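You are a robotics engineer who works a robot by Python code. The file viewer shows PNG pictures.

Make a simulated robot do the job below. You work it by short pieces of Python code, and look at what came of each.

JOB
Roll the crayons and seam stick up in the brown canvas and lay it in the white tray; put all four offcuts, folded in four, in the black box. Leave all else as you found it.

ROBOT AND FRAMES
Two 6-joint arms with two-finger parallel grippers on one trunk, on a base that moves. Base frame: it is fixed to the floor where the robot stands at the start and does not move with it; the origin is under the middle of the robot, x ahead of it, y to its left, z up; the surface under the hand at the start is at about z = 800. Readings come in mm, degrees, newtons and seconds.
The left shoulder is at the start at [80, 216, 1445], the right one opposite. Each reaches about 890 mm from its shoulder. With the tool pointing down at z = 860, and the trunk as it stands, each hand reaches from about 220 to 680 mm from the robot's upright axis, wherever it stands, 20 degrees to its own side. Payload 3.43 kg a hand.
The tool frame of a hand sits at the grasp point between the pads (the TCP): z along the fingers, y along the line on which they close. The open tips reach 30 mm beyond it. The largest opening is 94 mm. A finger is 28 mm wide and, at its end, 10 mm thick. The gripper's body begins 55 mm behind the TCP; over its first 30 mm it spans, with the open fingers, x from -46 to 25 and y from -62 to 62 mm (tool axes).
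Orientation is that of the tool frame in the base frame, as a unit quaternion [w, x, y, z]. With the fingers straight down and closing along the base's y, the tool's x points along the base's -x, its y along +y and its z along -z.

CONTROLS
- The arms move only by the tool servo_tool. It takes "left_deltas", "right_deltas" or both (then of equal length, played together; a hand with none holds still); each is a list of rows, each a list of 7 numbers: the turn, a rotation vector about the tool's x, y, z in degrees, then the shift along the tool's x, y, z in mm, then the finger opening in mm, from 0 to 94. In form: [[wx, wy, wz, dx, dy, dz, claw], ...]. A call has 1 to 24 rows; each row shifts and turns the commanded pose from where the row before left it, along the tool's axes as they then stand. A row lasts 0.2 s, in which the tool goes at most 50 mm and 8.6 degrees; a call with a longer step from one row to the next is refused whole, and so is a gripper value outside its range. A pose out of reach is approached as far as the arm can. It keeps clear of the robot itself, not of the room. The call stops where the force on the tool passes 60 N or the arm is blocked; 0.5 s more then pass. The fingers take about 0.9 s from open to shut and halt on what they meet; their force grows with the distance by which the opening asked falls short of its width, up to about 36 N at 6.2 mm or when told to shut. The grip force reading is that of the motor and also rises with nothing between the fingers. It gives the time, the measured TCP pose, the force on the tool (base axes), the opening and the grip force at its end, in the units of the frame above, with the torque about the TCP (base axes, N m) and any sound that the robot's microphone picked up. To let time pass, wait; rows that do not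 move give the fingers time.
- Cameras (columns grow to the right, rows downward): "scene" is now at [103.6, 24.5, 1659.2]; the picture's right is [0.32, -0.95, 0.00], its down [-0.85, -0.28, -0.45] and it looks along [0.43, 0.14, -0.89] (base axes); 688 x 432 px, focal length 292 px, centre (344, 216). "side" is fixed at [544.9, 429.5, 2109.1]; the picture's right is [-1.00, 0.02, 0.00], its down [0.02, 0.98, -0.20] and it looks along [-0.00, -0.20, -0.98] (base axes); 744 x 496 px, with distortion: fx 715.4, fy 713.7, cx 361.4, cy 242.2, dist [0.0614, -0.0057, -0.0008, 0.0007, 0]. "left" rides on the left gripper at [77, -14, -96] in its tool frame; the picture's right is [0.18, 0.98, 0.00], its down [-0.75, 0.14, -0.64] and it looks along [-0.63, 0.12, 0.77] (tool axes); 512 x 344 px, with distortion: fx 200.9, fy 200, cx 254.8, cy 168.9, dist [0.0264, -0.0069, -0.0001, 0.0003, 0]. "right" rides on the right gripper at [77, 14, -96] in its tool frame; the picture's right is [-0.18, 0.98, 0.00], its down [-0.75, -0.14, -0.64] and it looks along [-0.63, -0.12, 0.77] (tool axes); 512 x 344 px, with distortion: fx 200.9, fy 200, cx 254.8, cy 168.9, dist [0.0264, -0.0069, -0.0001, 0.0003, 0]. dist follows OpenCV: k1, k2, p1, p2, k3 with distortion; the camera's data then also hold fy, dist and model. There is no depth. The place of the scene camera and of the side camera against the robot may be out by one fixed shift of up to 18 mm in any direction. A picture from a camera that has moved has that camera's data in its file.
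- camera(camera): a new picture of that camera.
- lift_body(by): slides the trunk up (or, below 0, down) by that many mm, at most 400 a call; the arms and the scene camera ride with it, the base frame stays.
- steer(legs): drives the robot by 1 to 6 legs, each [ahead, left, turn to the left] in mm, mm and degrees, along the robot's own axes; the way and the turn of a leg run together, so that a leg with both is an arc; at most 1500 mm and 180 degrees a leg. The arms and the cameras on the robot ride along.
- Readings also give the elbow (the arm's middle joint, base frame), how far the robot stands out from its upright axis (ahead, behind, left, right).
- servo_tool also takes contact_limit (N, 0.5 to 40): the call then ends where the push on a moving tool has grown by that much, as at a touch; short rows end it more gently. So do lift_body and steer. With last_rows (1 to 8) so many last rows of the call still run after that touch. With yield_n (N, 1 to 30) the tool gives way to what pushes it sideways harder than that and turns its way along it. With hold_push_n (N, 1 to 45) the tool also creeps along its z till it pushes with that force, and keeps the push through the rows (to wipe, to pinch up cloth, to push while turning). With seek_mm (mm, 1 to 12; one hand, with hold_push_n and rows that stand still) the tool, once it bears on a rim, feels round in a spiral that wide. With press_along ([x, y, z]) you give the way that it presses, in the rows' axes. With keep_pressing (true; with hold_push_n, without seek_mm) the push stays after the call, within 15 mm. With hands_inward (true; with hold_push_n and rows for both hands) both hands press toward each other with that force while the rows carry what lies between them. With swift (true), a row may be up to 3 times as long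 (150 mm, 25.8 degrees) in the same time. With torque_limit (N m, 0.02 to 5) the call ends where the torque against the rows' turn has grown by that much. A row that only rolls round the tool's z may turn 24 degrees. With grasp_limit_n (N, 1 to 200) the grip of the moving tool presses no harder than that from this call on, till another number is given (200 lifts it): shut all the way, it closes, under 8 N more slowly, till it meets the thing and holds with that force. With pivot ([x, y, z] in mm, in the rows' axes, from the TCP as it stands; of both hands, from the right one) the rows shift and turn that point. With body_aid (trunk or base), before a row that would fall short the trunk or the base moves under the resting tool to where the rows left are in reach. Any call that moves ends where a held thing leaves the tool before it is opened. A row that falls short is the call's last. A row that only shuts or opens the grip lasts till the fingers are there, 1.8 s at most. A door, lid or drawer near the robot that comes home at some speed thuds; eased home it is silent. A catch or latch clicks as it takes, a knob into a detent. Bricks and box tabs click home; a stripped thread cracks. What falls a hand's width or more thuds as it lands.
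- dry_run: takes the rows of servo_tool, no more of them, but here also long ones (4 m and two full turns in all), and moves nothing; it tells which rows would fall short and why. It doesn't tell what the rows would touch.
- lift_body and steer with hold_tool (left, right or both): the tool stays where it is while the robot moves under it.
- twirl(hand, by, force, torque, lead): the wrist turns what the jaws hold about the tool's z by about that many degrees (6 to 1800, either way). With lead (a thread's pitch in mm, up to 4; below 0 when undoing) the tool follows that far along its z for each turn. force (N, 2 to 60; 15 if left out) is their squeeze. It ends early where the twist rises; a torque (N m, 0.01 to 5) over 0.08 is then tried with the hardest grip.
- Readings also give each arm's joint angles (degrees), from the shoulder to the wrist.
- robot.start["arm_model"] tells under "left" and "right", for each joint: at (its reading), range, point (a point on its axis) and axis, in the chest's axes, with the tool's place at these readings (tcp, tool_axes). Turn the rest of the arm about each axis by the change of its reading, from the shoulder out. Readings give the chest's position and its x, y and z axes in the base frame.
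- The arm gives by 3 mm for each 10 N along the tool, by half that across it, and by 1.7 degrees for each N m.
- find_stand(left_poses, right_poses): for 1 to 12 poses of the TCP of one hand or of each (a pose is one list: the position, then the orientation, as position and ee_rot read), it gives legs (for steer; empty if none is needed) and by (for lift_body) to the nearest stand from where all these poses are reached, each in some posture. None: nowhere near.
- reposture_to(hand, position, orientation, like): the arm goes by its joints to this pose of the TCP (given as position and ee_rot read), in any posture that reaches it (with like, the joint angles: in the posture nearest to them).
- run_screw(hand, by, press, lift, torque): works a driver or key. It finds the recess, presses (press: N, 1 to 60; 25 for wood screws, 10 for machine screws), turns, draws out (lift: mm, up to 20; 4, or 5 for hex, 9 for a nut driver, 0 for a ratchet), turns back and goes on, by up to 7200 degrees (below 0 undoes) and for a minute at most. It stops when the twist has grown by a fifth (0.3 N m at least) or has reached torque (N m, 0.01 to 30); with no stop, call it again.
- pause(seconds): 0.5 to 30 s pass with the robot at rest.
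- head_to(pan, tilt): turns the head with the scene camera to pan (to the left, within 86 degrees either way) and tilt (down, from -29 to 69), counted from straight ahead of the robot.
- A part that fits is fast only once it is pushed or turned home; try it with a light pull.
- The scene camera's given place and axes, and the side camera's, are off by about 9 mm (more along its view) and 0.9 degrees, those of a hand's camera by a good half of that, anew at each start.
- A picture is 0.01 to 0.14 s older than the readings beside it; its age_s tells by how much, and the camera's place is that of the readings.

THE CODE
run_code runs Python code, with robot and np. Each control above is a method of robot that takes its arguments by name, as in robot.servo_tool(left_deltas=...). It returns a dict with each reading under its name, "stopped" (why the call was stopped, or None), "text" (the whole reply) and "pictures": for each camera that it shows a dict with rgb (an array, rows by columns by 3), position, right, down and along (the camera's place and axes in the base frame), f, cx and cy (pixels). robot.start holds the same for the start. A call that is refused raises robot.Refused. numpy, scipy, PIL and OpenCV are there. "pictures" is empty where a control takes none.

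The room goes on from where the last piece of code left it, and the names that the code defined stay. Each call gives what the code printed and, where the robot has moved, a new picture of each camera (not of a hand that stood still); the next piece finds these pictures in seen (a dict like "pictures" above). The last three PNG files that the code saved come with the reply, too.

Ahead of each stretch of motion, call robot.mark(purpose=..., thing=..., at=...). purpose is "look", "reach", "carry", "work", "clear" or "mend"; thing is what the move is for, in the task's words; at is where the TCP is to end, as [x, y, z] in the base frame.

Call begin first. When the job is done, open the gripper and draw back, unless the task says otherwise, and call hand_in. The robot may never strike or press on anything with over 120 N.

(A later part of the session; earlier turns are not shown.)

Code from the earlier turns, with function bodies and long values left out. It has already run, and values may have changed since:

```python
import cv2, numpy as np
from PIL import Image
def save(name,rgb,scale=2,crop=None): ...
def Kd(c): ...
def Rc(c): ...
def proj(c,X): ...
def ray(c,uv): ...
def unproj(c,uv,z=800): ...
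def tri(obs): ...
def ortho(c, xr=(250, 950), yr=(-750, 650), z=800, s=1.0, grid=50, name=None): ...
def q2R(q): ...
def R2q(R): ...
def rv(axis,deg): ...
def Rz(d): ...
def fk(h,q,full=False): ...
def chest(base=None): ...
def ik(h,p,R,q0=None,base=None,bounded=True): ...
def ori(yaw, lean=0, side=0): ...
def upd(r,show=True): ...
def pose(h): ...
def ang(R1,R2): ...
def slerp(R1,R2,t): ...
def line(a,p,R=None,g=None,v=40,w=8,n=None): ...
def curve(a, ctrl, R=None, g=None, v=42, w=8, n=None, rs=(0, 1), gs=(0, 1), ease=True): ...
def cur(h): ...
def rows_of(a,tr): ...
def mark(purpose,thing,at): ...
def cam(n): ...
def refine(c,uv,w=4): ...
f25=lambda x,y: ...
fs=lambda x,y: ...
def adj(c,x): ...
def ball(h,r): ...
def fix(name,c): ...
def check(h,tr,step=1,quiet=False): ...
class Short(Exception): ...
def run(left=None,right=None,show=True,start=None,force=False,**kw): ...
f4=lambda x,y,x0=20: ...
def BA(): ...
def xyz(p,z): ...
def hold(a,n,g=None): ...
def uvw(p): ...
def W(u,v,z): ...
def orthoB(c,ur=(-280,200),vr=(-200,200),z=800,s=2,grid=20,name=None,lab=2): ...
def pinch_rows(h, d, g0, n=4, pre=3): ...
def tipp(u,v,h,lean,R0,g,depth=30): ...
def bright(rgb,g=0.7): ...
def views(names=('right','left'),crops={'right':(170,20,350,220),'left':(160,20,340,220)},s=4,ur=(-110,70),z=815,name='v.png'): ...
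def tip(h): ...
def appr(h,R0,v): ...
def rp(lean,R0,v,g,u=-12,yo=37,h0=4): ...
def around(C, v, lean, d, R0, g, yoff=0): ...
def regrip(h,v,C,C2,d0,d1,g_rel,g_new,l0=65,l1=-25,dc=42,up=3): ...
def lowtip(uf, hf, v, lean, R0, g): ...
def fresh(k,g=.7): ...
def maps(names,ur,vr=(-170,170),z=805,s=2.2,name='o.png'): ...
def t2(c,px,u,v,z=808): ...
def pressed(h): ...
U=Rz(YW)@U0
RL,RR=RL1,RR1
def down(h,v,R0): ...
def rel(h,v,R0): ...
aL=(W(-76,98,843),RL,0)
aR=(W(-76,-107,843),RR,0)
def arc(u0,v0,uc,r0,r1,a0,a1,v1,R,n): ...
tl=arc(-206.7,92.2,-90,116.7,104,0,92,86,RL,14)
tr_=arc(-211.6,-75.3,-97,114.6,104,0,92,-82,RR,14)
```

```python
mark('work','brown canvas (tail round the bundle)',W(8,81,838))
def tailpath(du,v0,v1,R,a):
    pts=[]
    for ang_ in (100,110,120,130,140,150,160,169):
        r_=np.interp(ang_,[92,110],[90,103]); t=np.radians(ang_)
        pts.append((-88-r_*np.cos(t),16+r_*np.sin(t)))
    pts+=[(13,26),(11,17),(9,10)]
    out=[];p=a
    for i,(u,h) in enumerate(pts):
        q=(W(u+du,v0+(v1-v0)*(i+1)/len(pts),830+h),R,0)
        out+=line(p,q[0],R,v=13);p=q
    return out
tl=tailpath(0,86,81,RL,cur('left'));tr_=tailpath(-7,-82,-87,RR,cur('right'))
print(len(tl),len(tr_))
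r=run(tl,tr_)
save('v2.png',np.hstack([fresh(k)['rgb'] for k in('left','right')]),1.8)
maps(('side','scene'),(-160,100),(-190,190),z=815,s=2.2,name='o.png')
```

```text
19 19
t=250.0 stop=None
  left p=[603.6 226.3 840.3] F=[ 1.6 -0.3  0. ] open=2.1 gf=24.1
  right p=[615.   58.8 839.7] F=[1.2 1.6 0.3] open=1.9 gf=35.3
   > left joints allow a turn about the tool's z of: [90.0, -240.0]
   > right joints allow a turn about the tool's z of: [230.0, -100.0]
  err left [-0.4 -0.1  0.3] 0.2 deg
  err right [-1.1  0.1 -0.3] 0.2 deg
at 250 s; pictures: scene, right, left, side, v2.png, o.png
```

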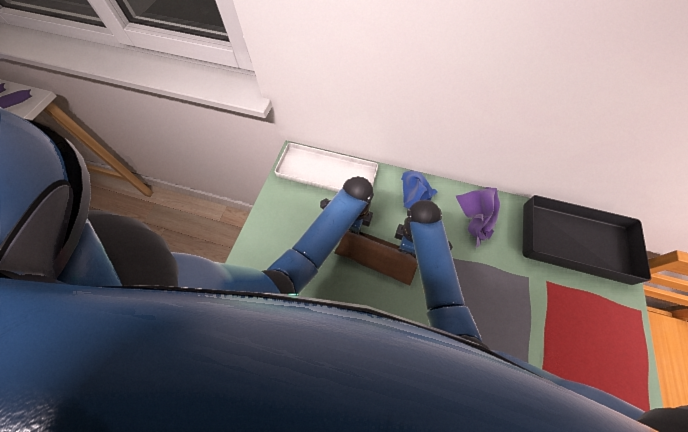

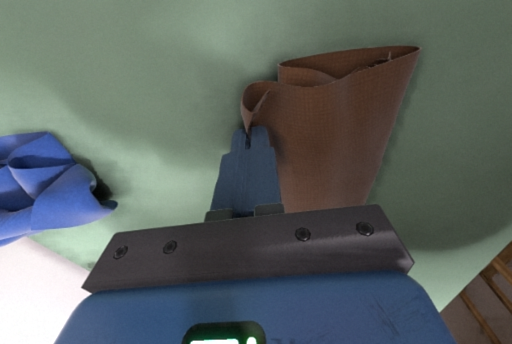

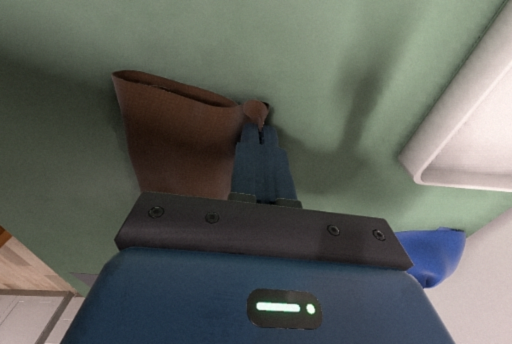

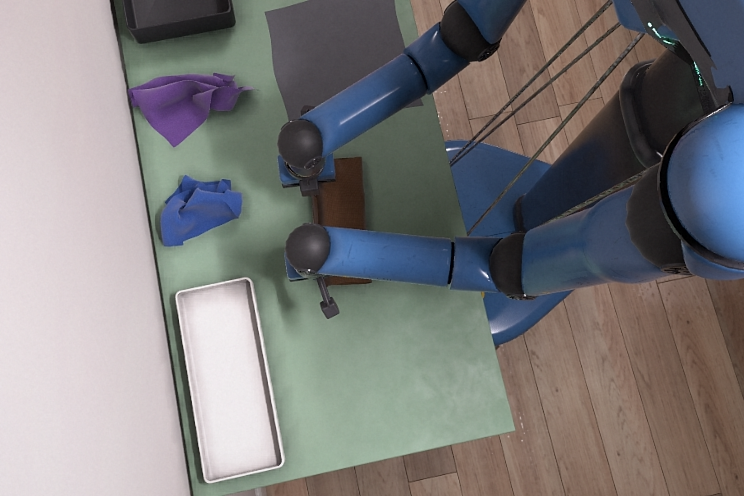

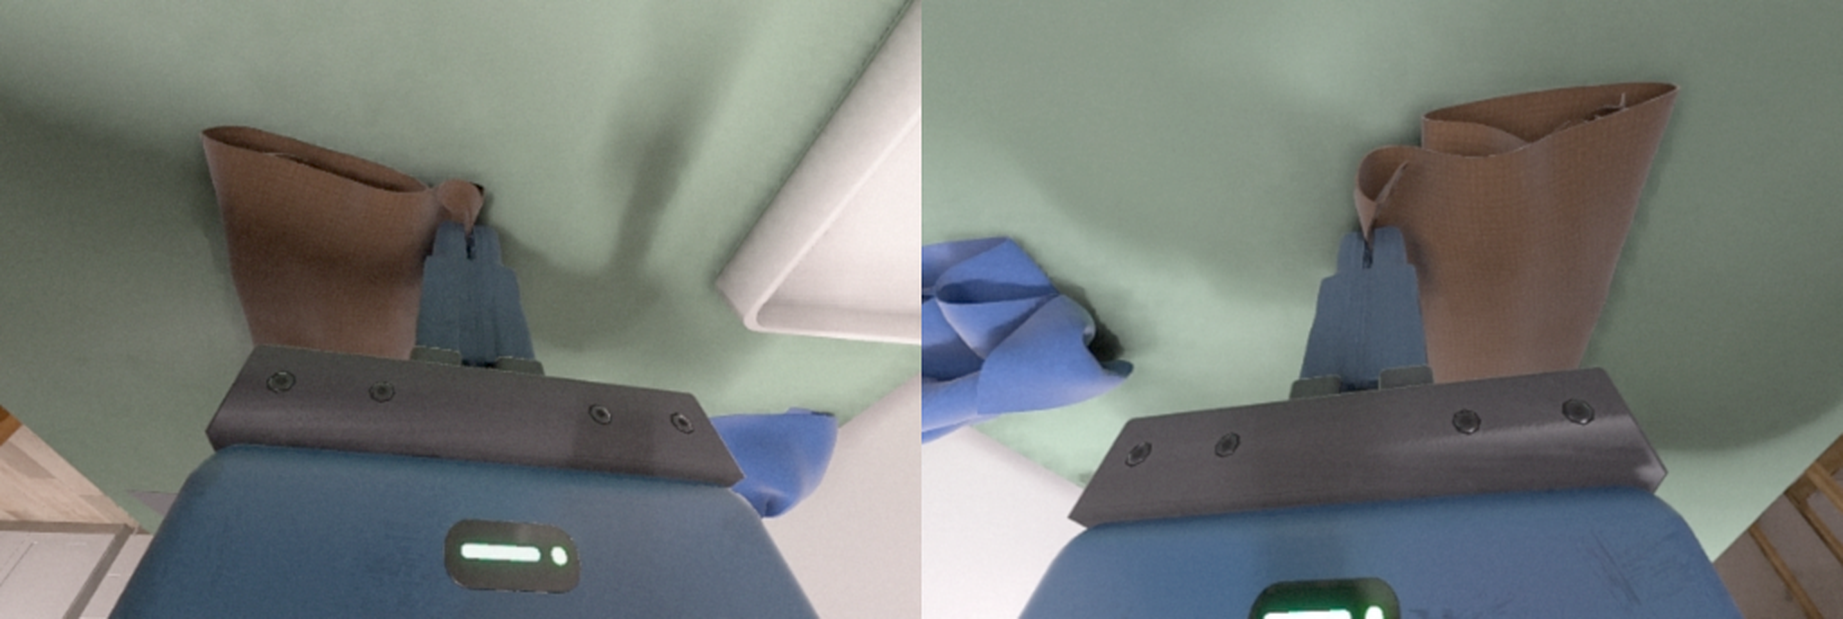

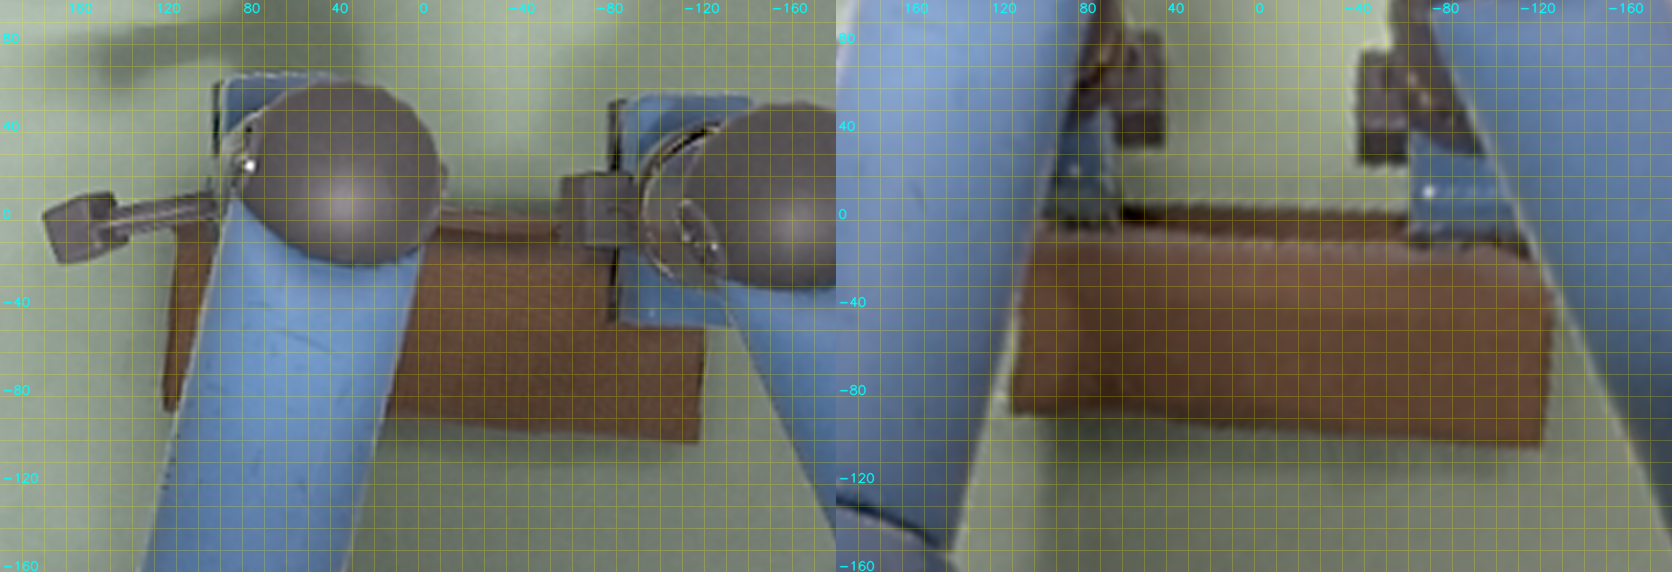

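```python
mark('clear','brown canvas (tail)',W(10,81,900))
aL,aR=cur('left'),cur('right')
tl=line(aL,W(16,81,840),g=24,n=2);tr_=line(aR,W(9,-87,840),g=24,n=2)
tl+=hold(tl[-1],3);tr_+=hold(tr_[-1],3)
tl+=line(tl[-1],W(20,84,868),n=3);tr_+=line(tr_[-1],W(13,-90,868),n=3)
tl+=line(tl[-1],W(10,90,900),g=40,n=2);tr_+=line(tr_[-1],W(5,-110,900),g=30,n=2)
r=run(tl,tr_)
save('v2.png',np.hstack([fresh(k)['rgb'] for k in('left','right')]),1.8)
maps(('side','scene'),(-160,100),(-190,190),z=812,s=2.2,name='o.png')
```

```text
t=252.9 stop=None
  left p=[603.5 235.7 899.2] F=[-1.2 -1.1  1.1] open=40.1 gf=0.1
  right p=[622.3  35.6 899.3] F=[ 0.2  0.9 -0.3] open=29.8 gf=0.1
   > left joints allow a turn about the tool's z of: [90.0, -250.0]
   > right joints allow a turn about the tool's z of: [240.0, -100.0]
  err left [-0.5  0.3 -0.8] 0.1 deg
  err right [ 0.6 -0.6 -0.7] 0.2 deg
at 253 s; pictures: scene, right, left, side, v2.png, o.png
```

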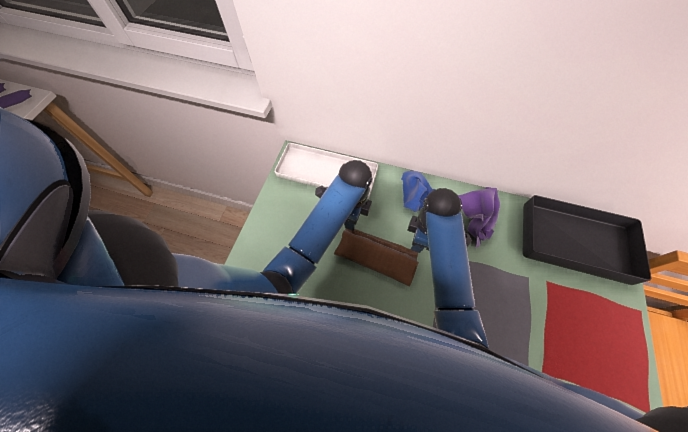

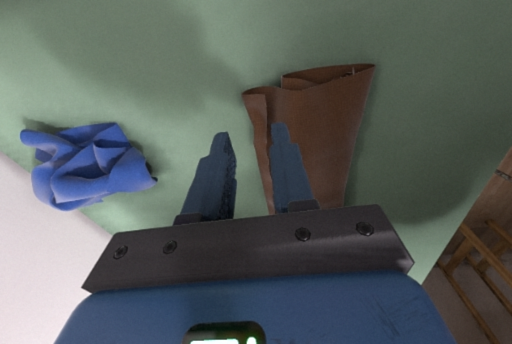

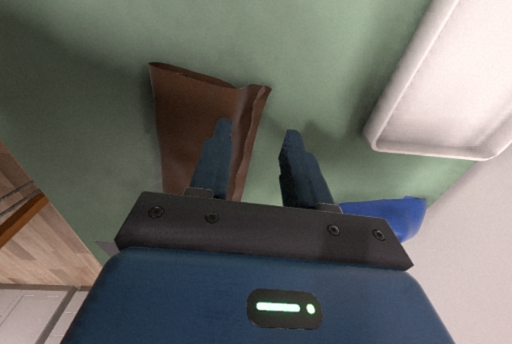

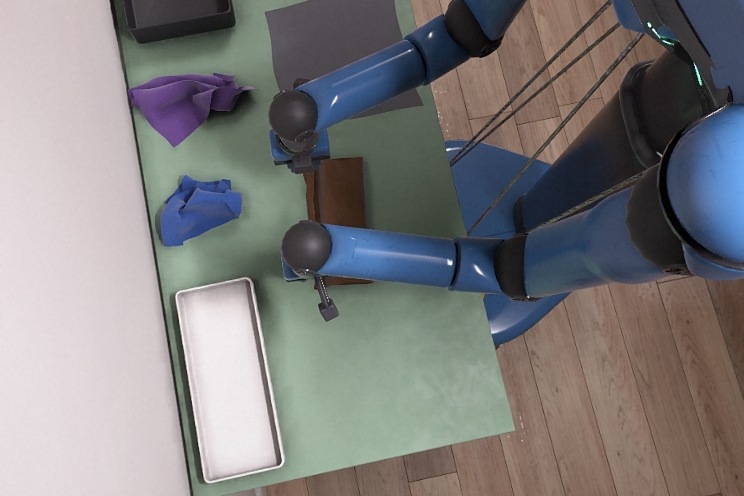

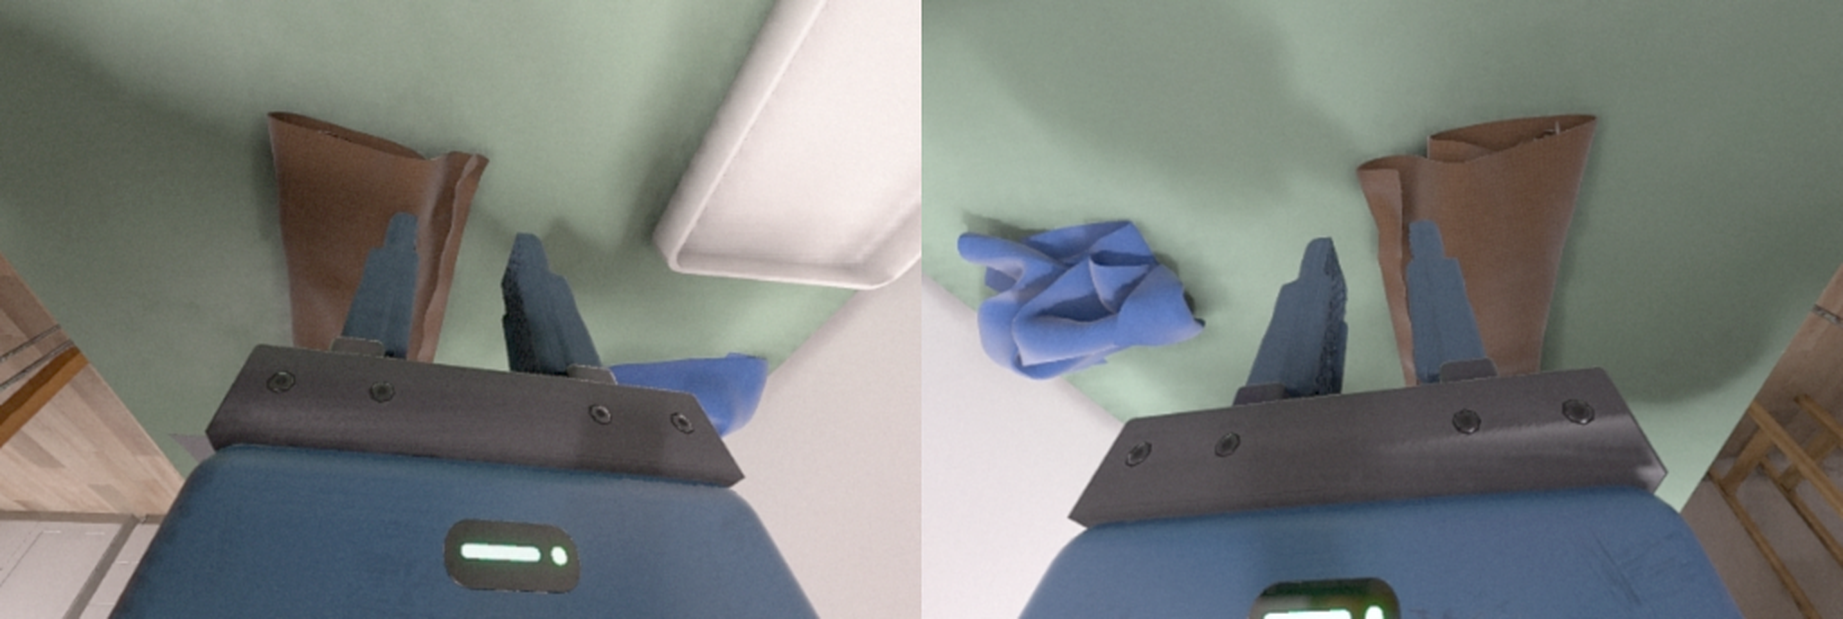

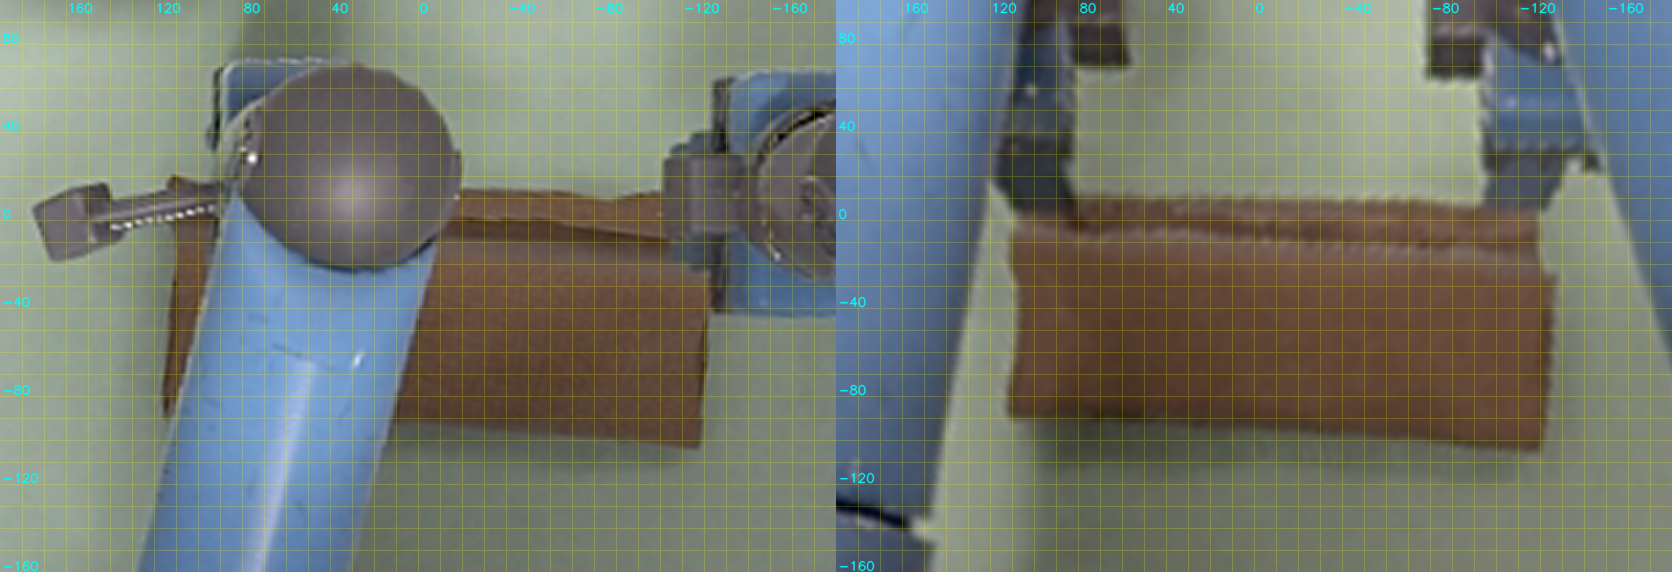

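```python
cs={k:fresh(k,1.0) for k in('side','scene','left')}
ims=[ortho(cs[k],(640,910),(200,630),z=828,s=2.0,grid=20) for k in ('side','scene')]
Image.fromarray(np.hstack(ims)).save('o.png')
save('v2.png',cs['side']['rgb'],5,(160,260,310,496))
save('v3.png',cs['left']['rgb'],5,(350,0,512,180))
```

```text
at 253 s; pictures: o.png, v2.png, v3.png
```

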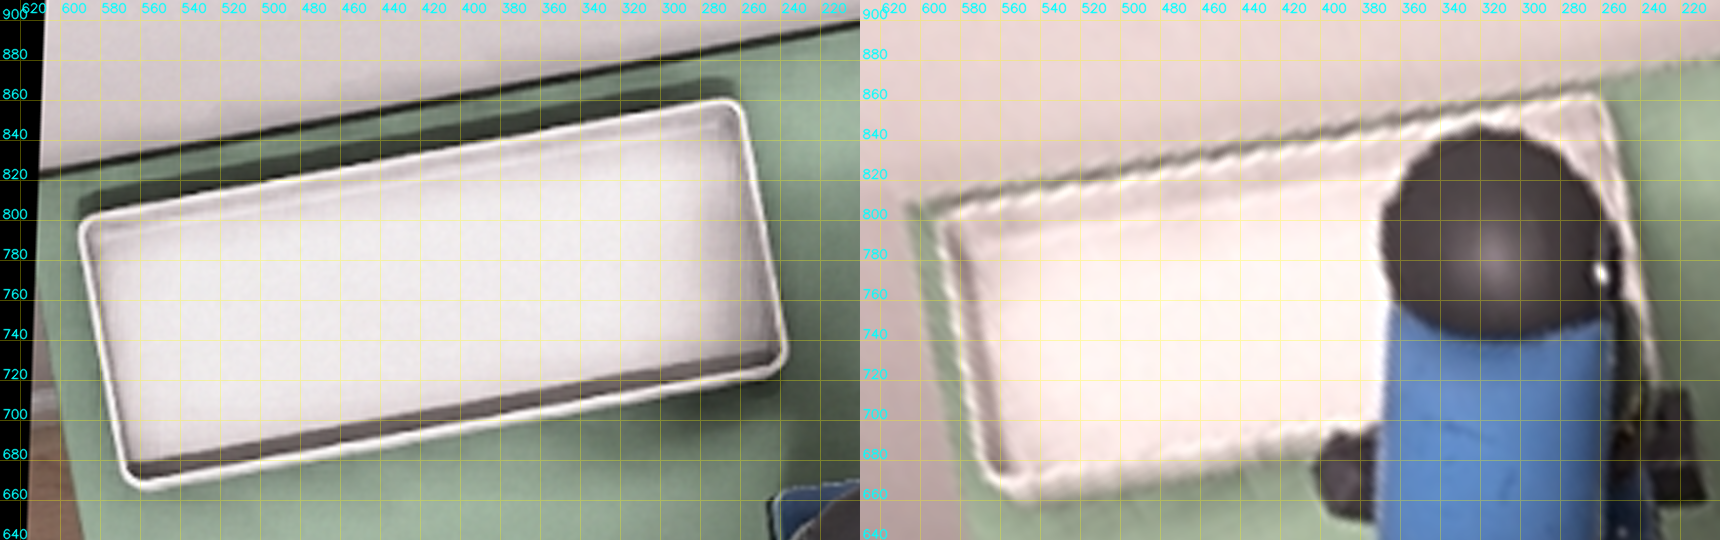

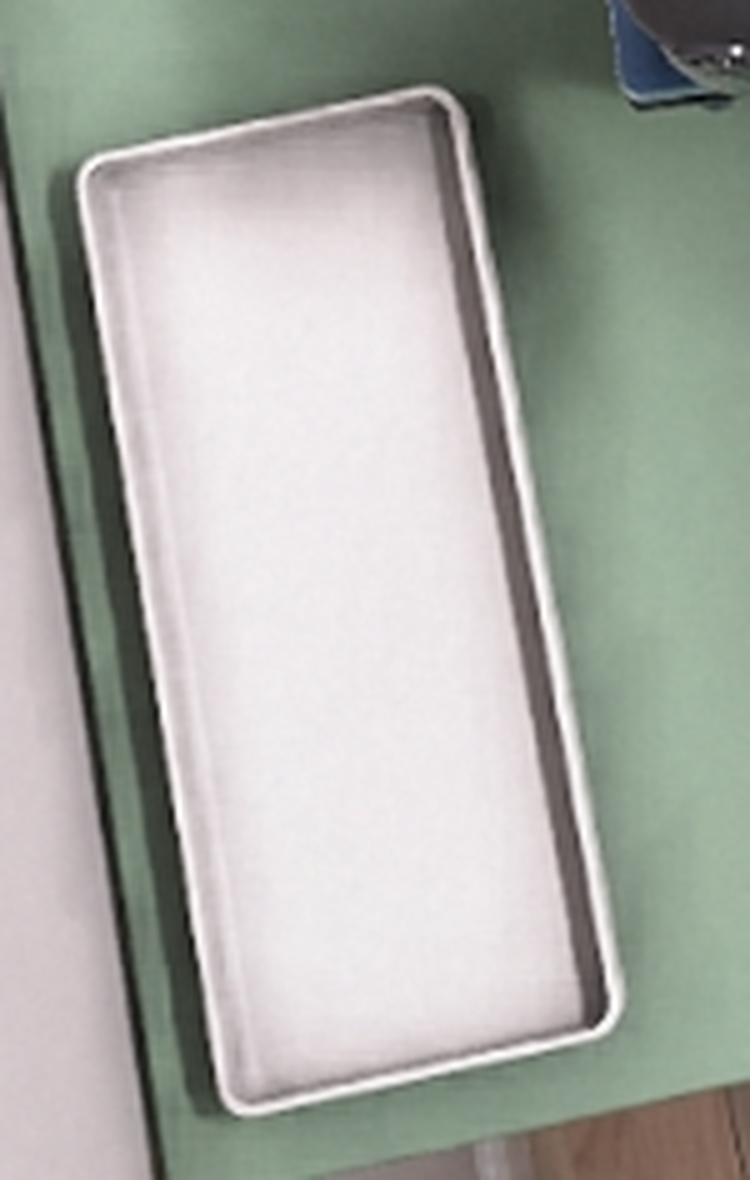

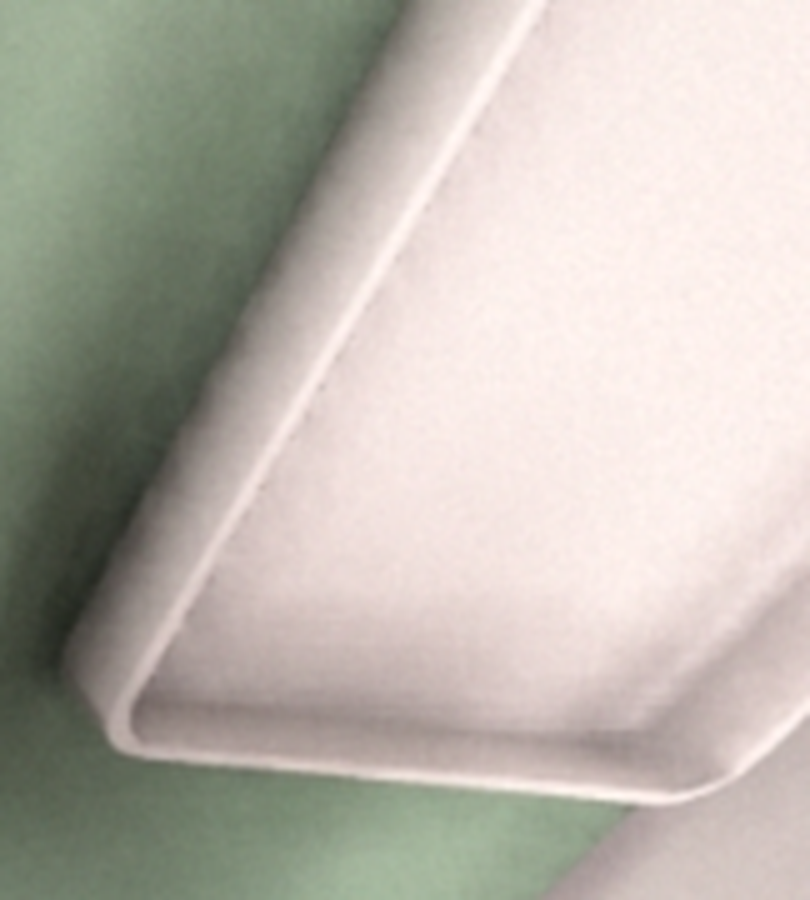

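```python
print(tri([(cs['left'],(373.5,149.6)),(cs['side'],(251.5,278.6))]), tri([(cs['left'],(486,160)),(cs['side'],(176.6,291.6))]))
RG=Rz(-3)@RL
mark('reach','roll of brown canvas',W(-55,-3,872))
tl=curve(cur('left'),[W(-40,30,905),W(-55,-3,872)],R=RG,g=88,n=7)
tr_=curve(cur('right'),[W(-20,-190,930),W(-70,-300,930)],n=7)
TC=np.array([763,414,0.]);UT=Rz(10.2)@[1,0,0];VT=Rz(10.2)@[0,1,0];RT=Rz(10.2-6.5)@RL
print(ik('left',TC+[0,0,835],RT),ik('left',TC+[0,0,885],RT))
r=run(tl,tr_)
save('v2.png',fresh('left')['rgb'],3)
maps(('side','left'),(-160,60),(-150,150),z=805,s=3,name='o.png')
```

```text
(array([722. , 241.8, 839.3]), [array([-0.5,  0.4]), array([-0.1,  0.3])]) (array([858.2, 260.3, 828.1]), [array([-0.4,  0.3]), array([-0. ,  0.2])])
(array([  4.7,  48.4,   0. ,  12.5,   0. , -59.1, -93.5]), 9.63924161301357) (array([  4.7,  40.8,   0. ,  36.8,   0. , -77.6, -93.5]), 1.2432525674368808e-10)
t=254.6 stop=None
  left p=[549.6 135.9 872.1] F=[-0.8  0.7  0.7] open=87.8 gf=0.1
  right p=[ 568.4 -161.2  930.7] F=[1.9 0.4 0.3] open=29.8 gf=0.1
   > left joints allow a turn about the tool's z of: [100.0, -230.0]
   > right joints allow a turn about the tool's z of: [270.0, -70.0]
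  err left [-0.3  0.2  0.1] 0.3 deg
  err right [-0.3 -0.1  0.7] 0.0 deg
at 255 s; pictures: scene, right, left, side, v2.png, o.png
```

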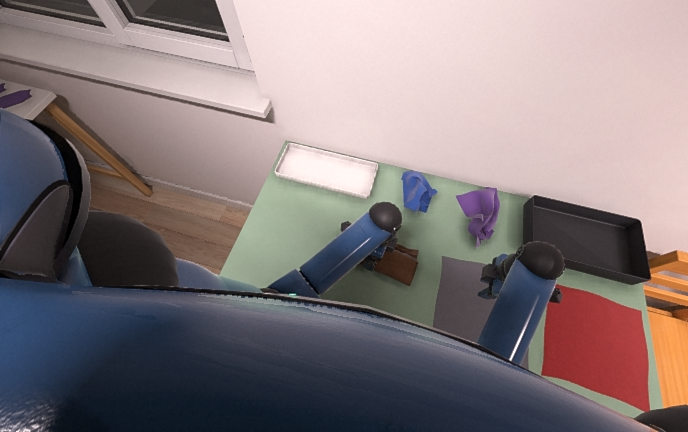

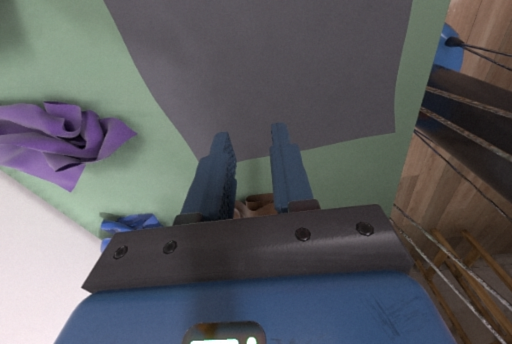

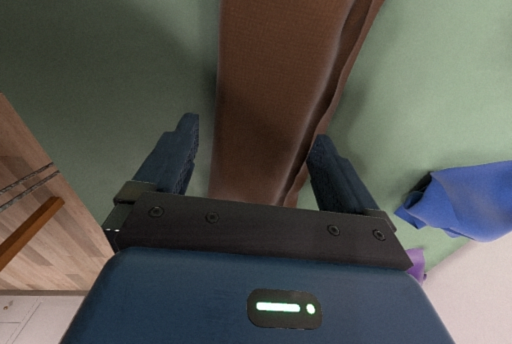

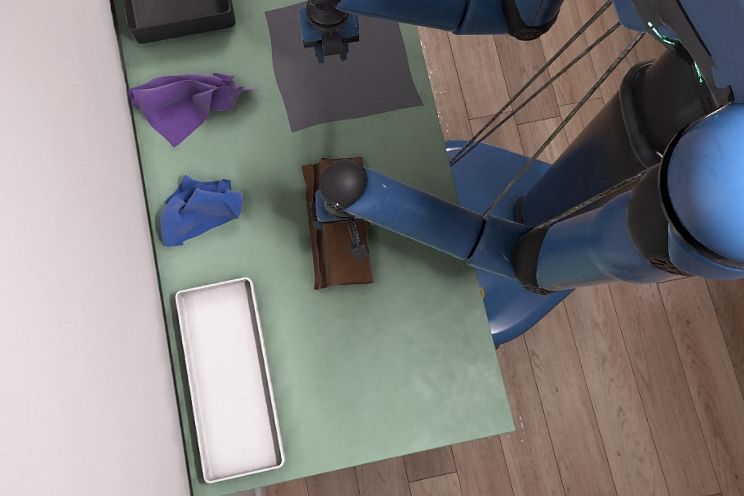

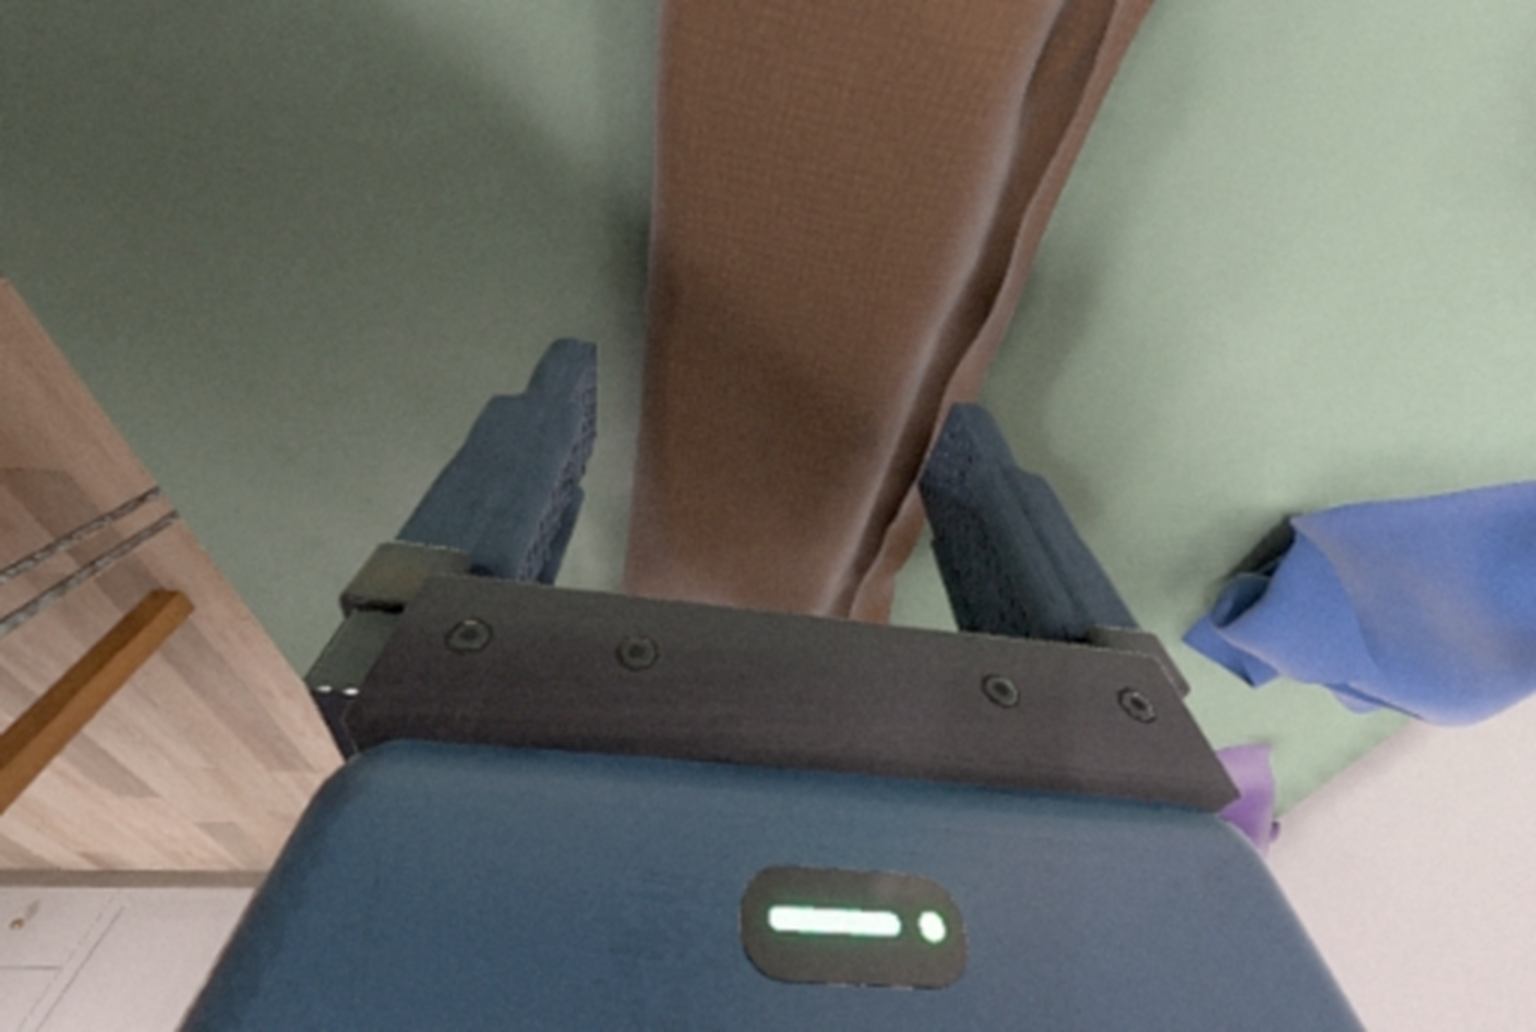

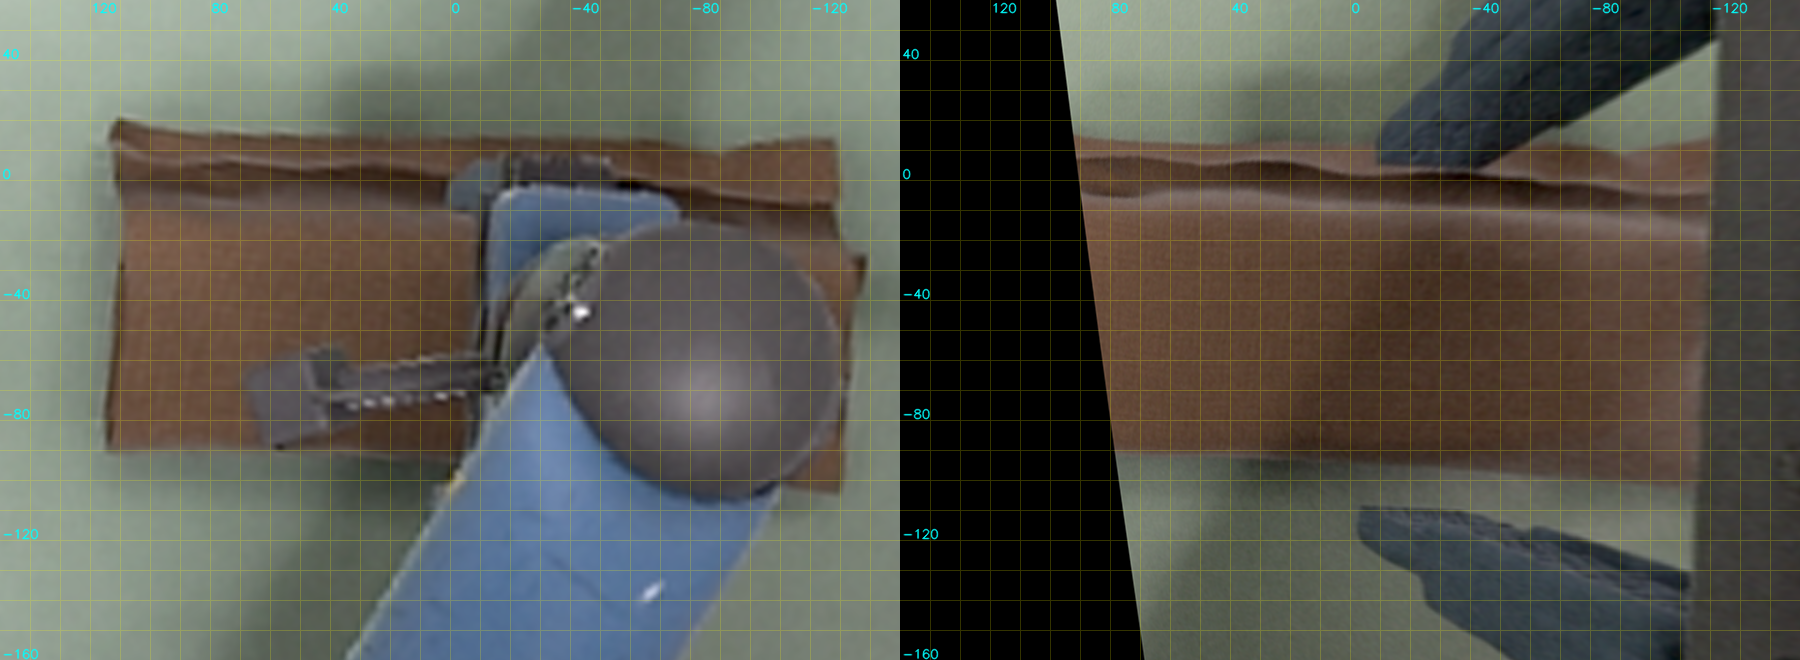

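```python
mark('reach','roll of brown canvas',W(-55,-3,832.5))
tl=line(cur('left'),W(-55.5,-3,832.5),n=6)
r=run(tl,contact_limit=8)
save('v2.png',fresh('left')['rgb'],2.5)
if not r['stopped']:
    tl=hold(cur('left'),7,0)
    r=run(tl,grasp_limit_n=15)
save('v3.png',fresh('left')['rgb'],2.5)
```

```text
t=256.6 stop=None
  left p=[550.2 135.2 832.1] F=[-0.8 -0.6  2.2] open=87.8 gf=0.1
  right p=[ 568.8 -160.6  930.7] F=[1.9 2.1 0.6] open=29.8 gf=0.1
   > left joints allow a turn about the tool's z of: [100.0, -230.0]
  err left [ 0.8 -0.4 -0.4] 0.2 deg
t=260.4 stop=None
  left p=[552.1 134.2 837.8] F=[ 1.3 -1.2 12.1] open=51.5 gf=12.4
  right p=[ 568.3 -160.7  930.8] F=[1.7 2.  0.5] open=29.8 gf=0.1
   > left joints allow a turn about the tool's z of: [100.0, -230.0]
  err left [ 1.9 -1.   5.7] 0.8 deg
at 261 s; pictures: scene, left, side, v2.png, v3.png
```

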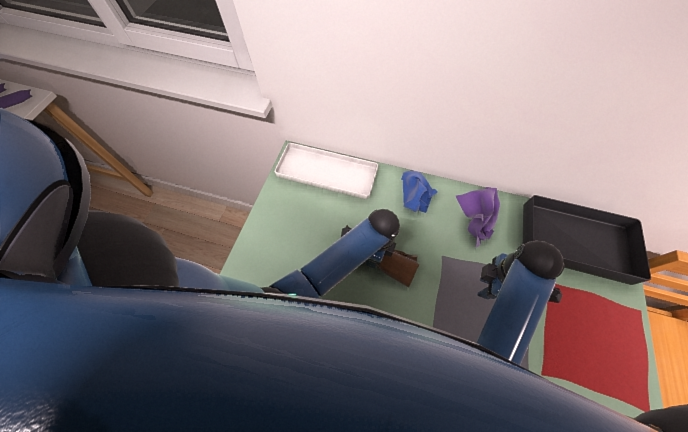

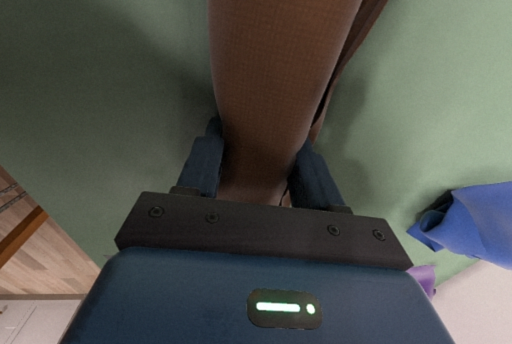

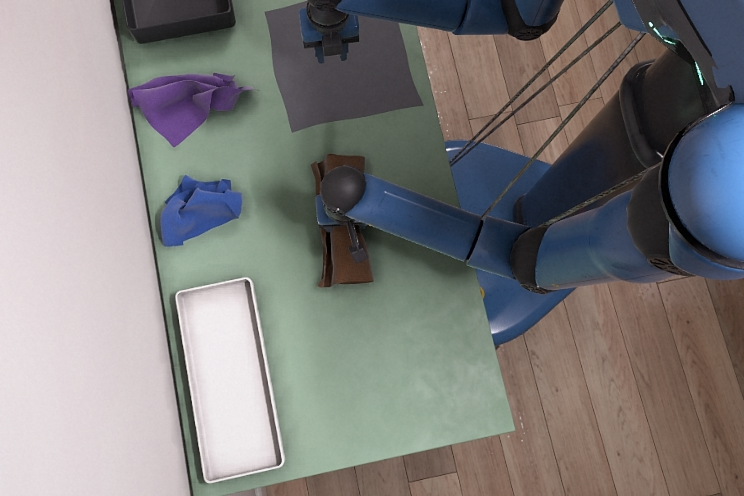

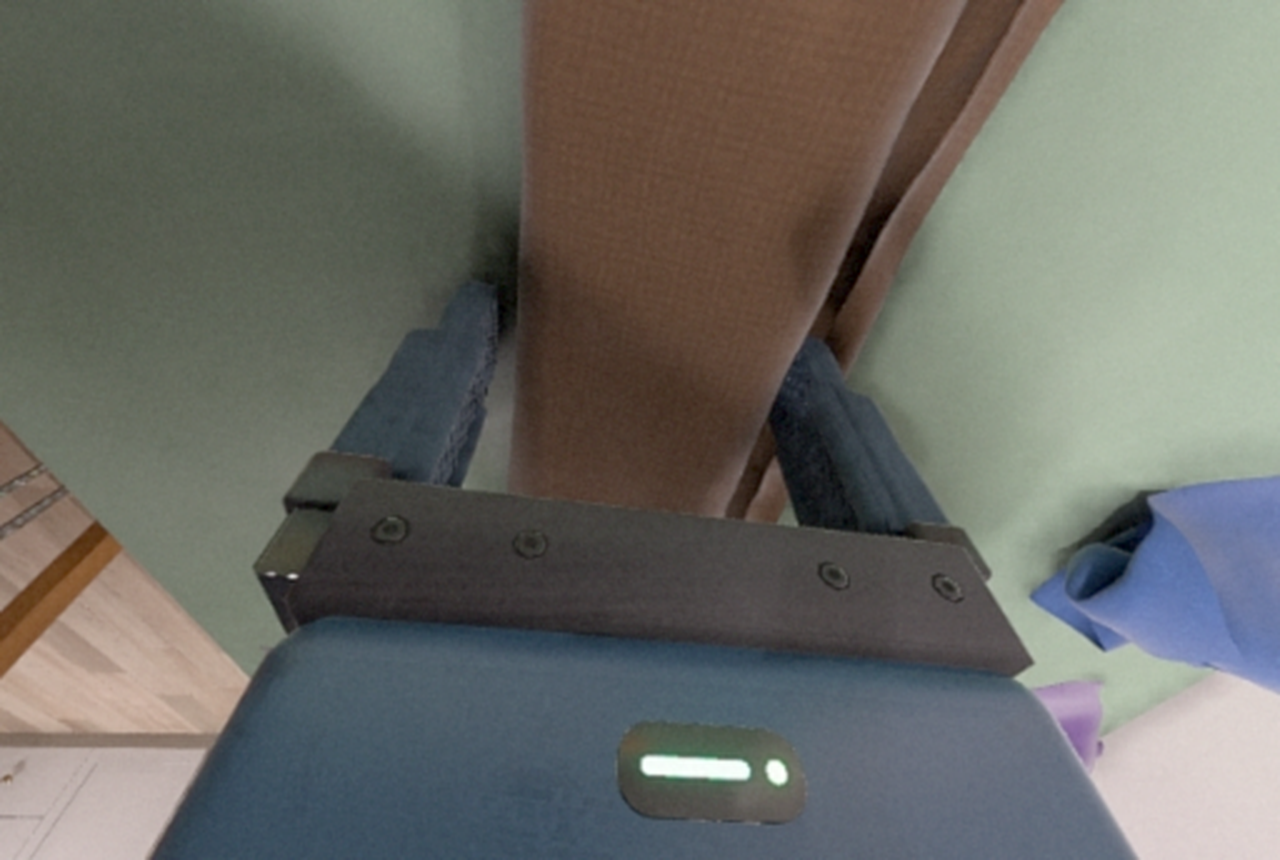

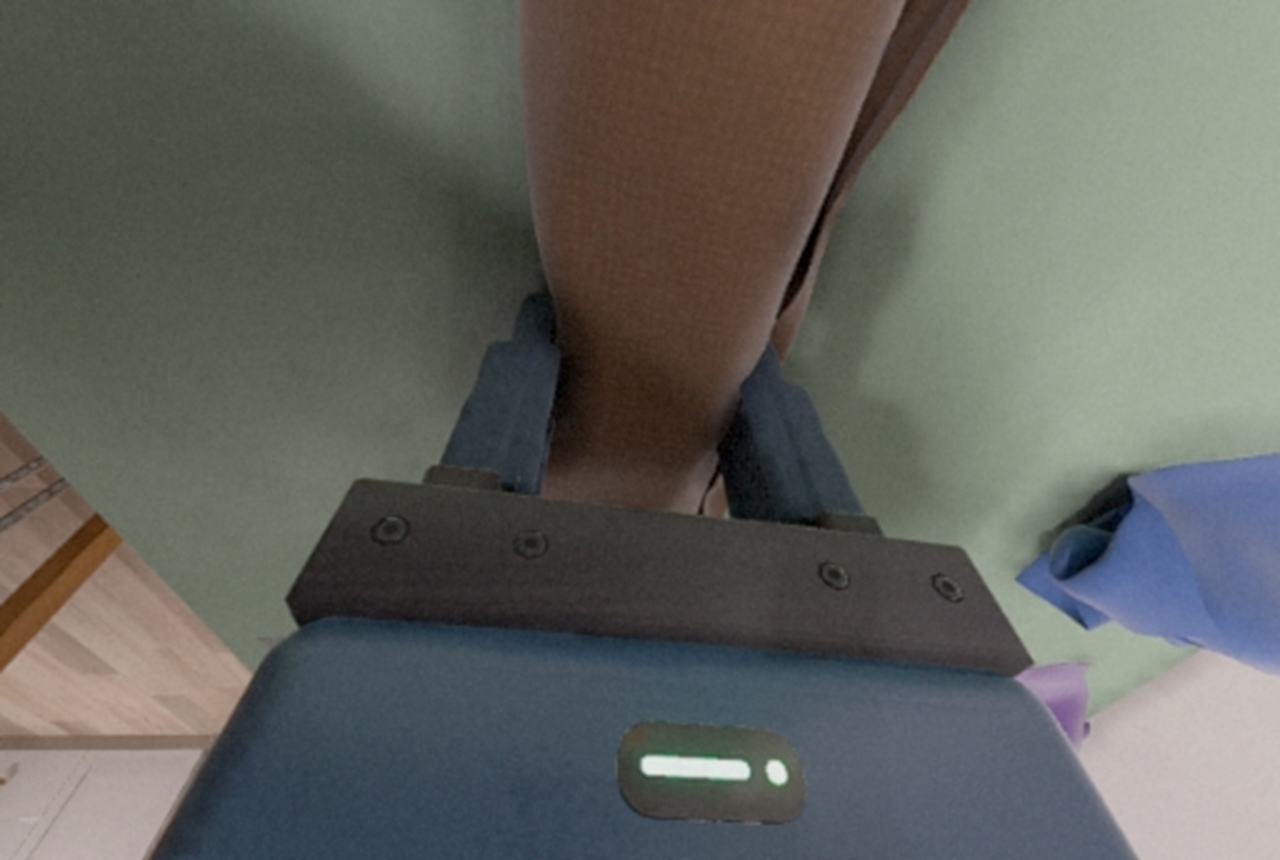

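```python
mark('carry','roll of brown canvas',W(-55,-3,853))
st=(W(-55.5,-3,832.5),RG,0)
tl=line(st,W(-55.5,-3,853),n=8)
r=run(tl,start={'left':st})
save('v2.png',fresh('left')['rgb'],2.5)
save('v3.png',fresh('right')['rgb'],6,(200,150,320,230))
maps(('side','scene'),(-140,60),(-150,150),z=815,s=3,name='o.png')
```

```text
t=262.9 stop=None
  left p=[550.1 135.7 853. ] F=[ 0.1 -0.4 -1.8] open=28.7 gf=13.9
  right p=[ 568.8 -160.5  930.8] F=[1.6 2.1 0.5] open=29.8 gf=0.1
   > left joints allow a turn about the tool's z of: [100.0, -230.0]
  err left [0.7 0.1 0. ] 0.3 deg
at 263 s; pictures: scene, left, side, v2.png, v3.png, o.png
```

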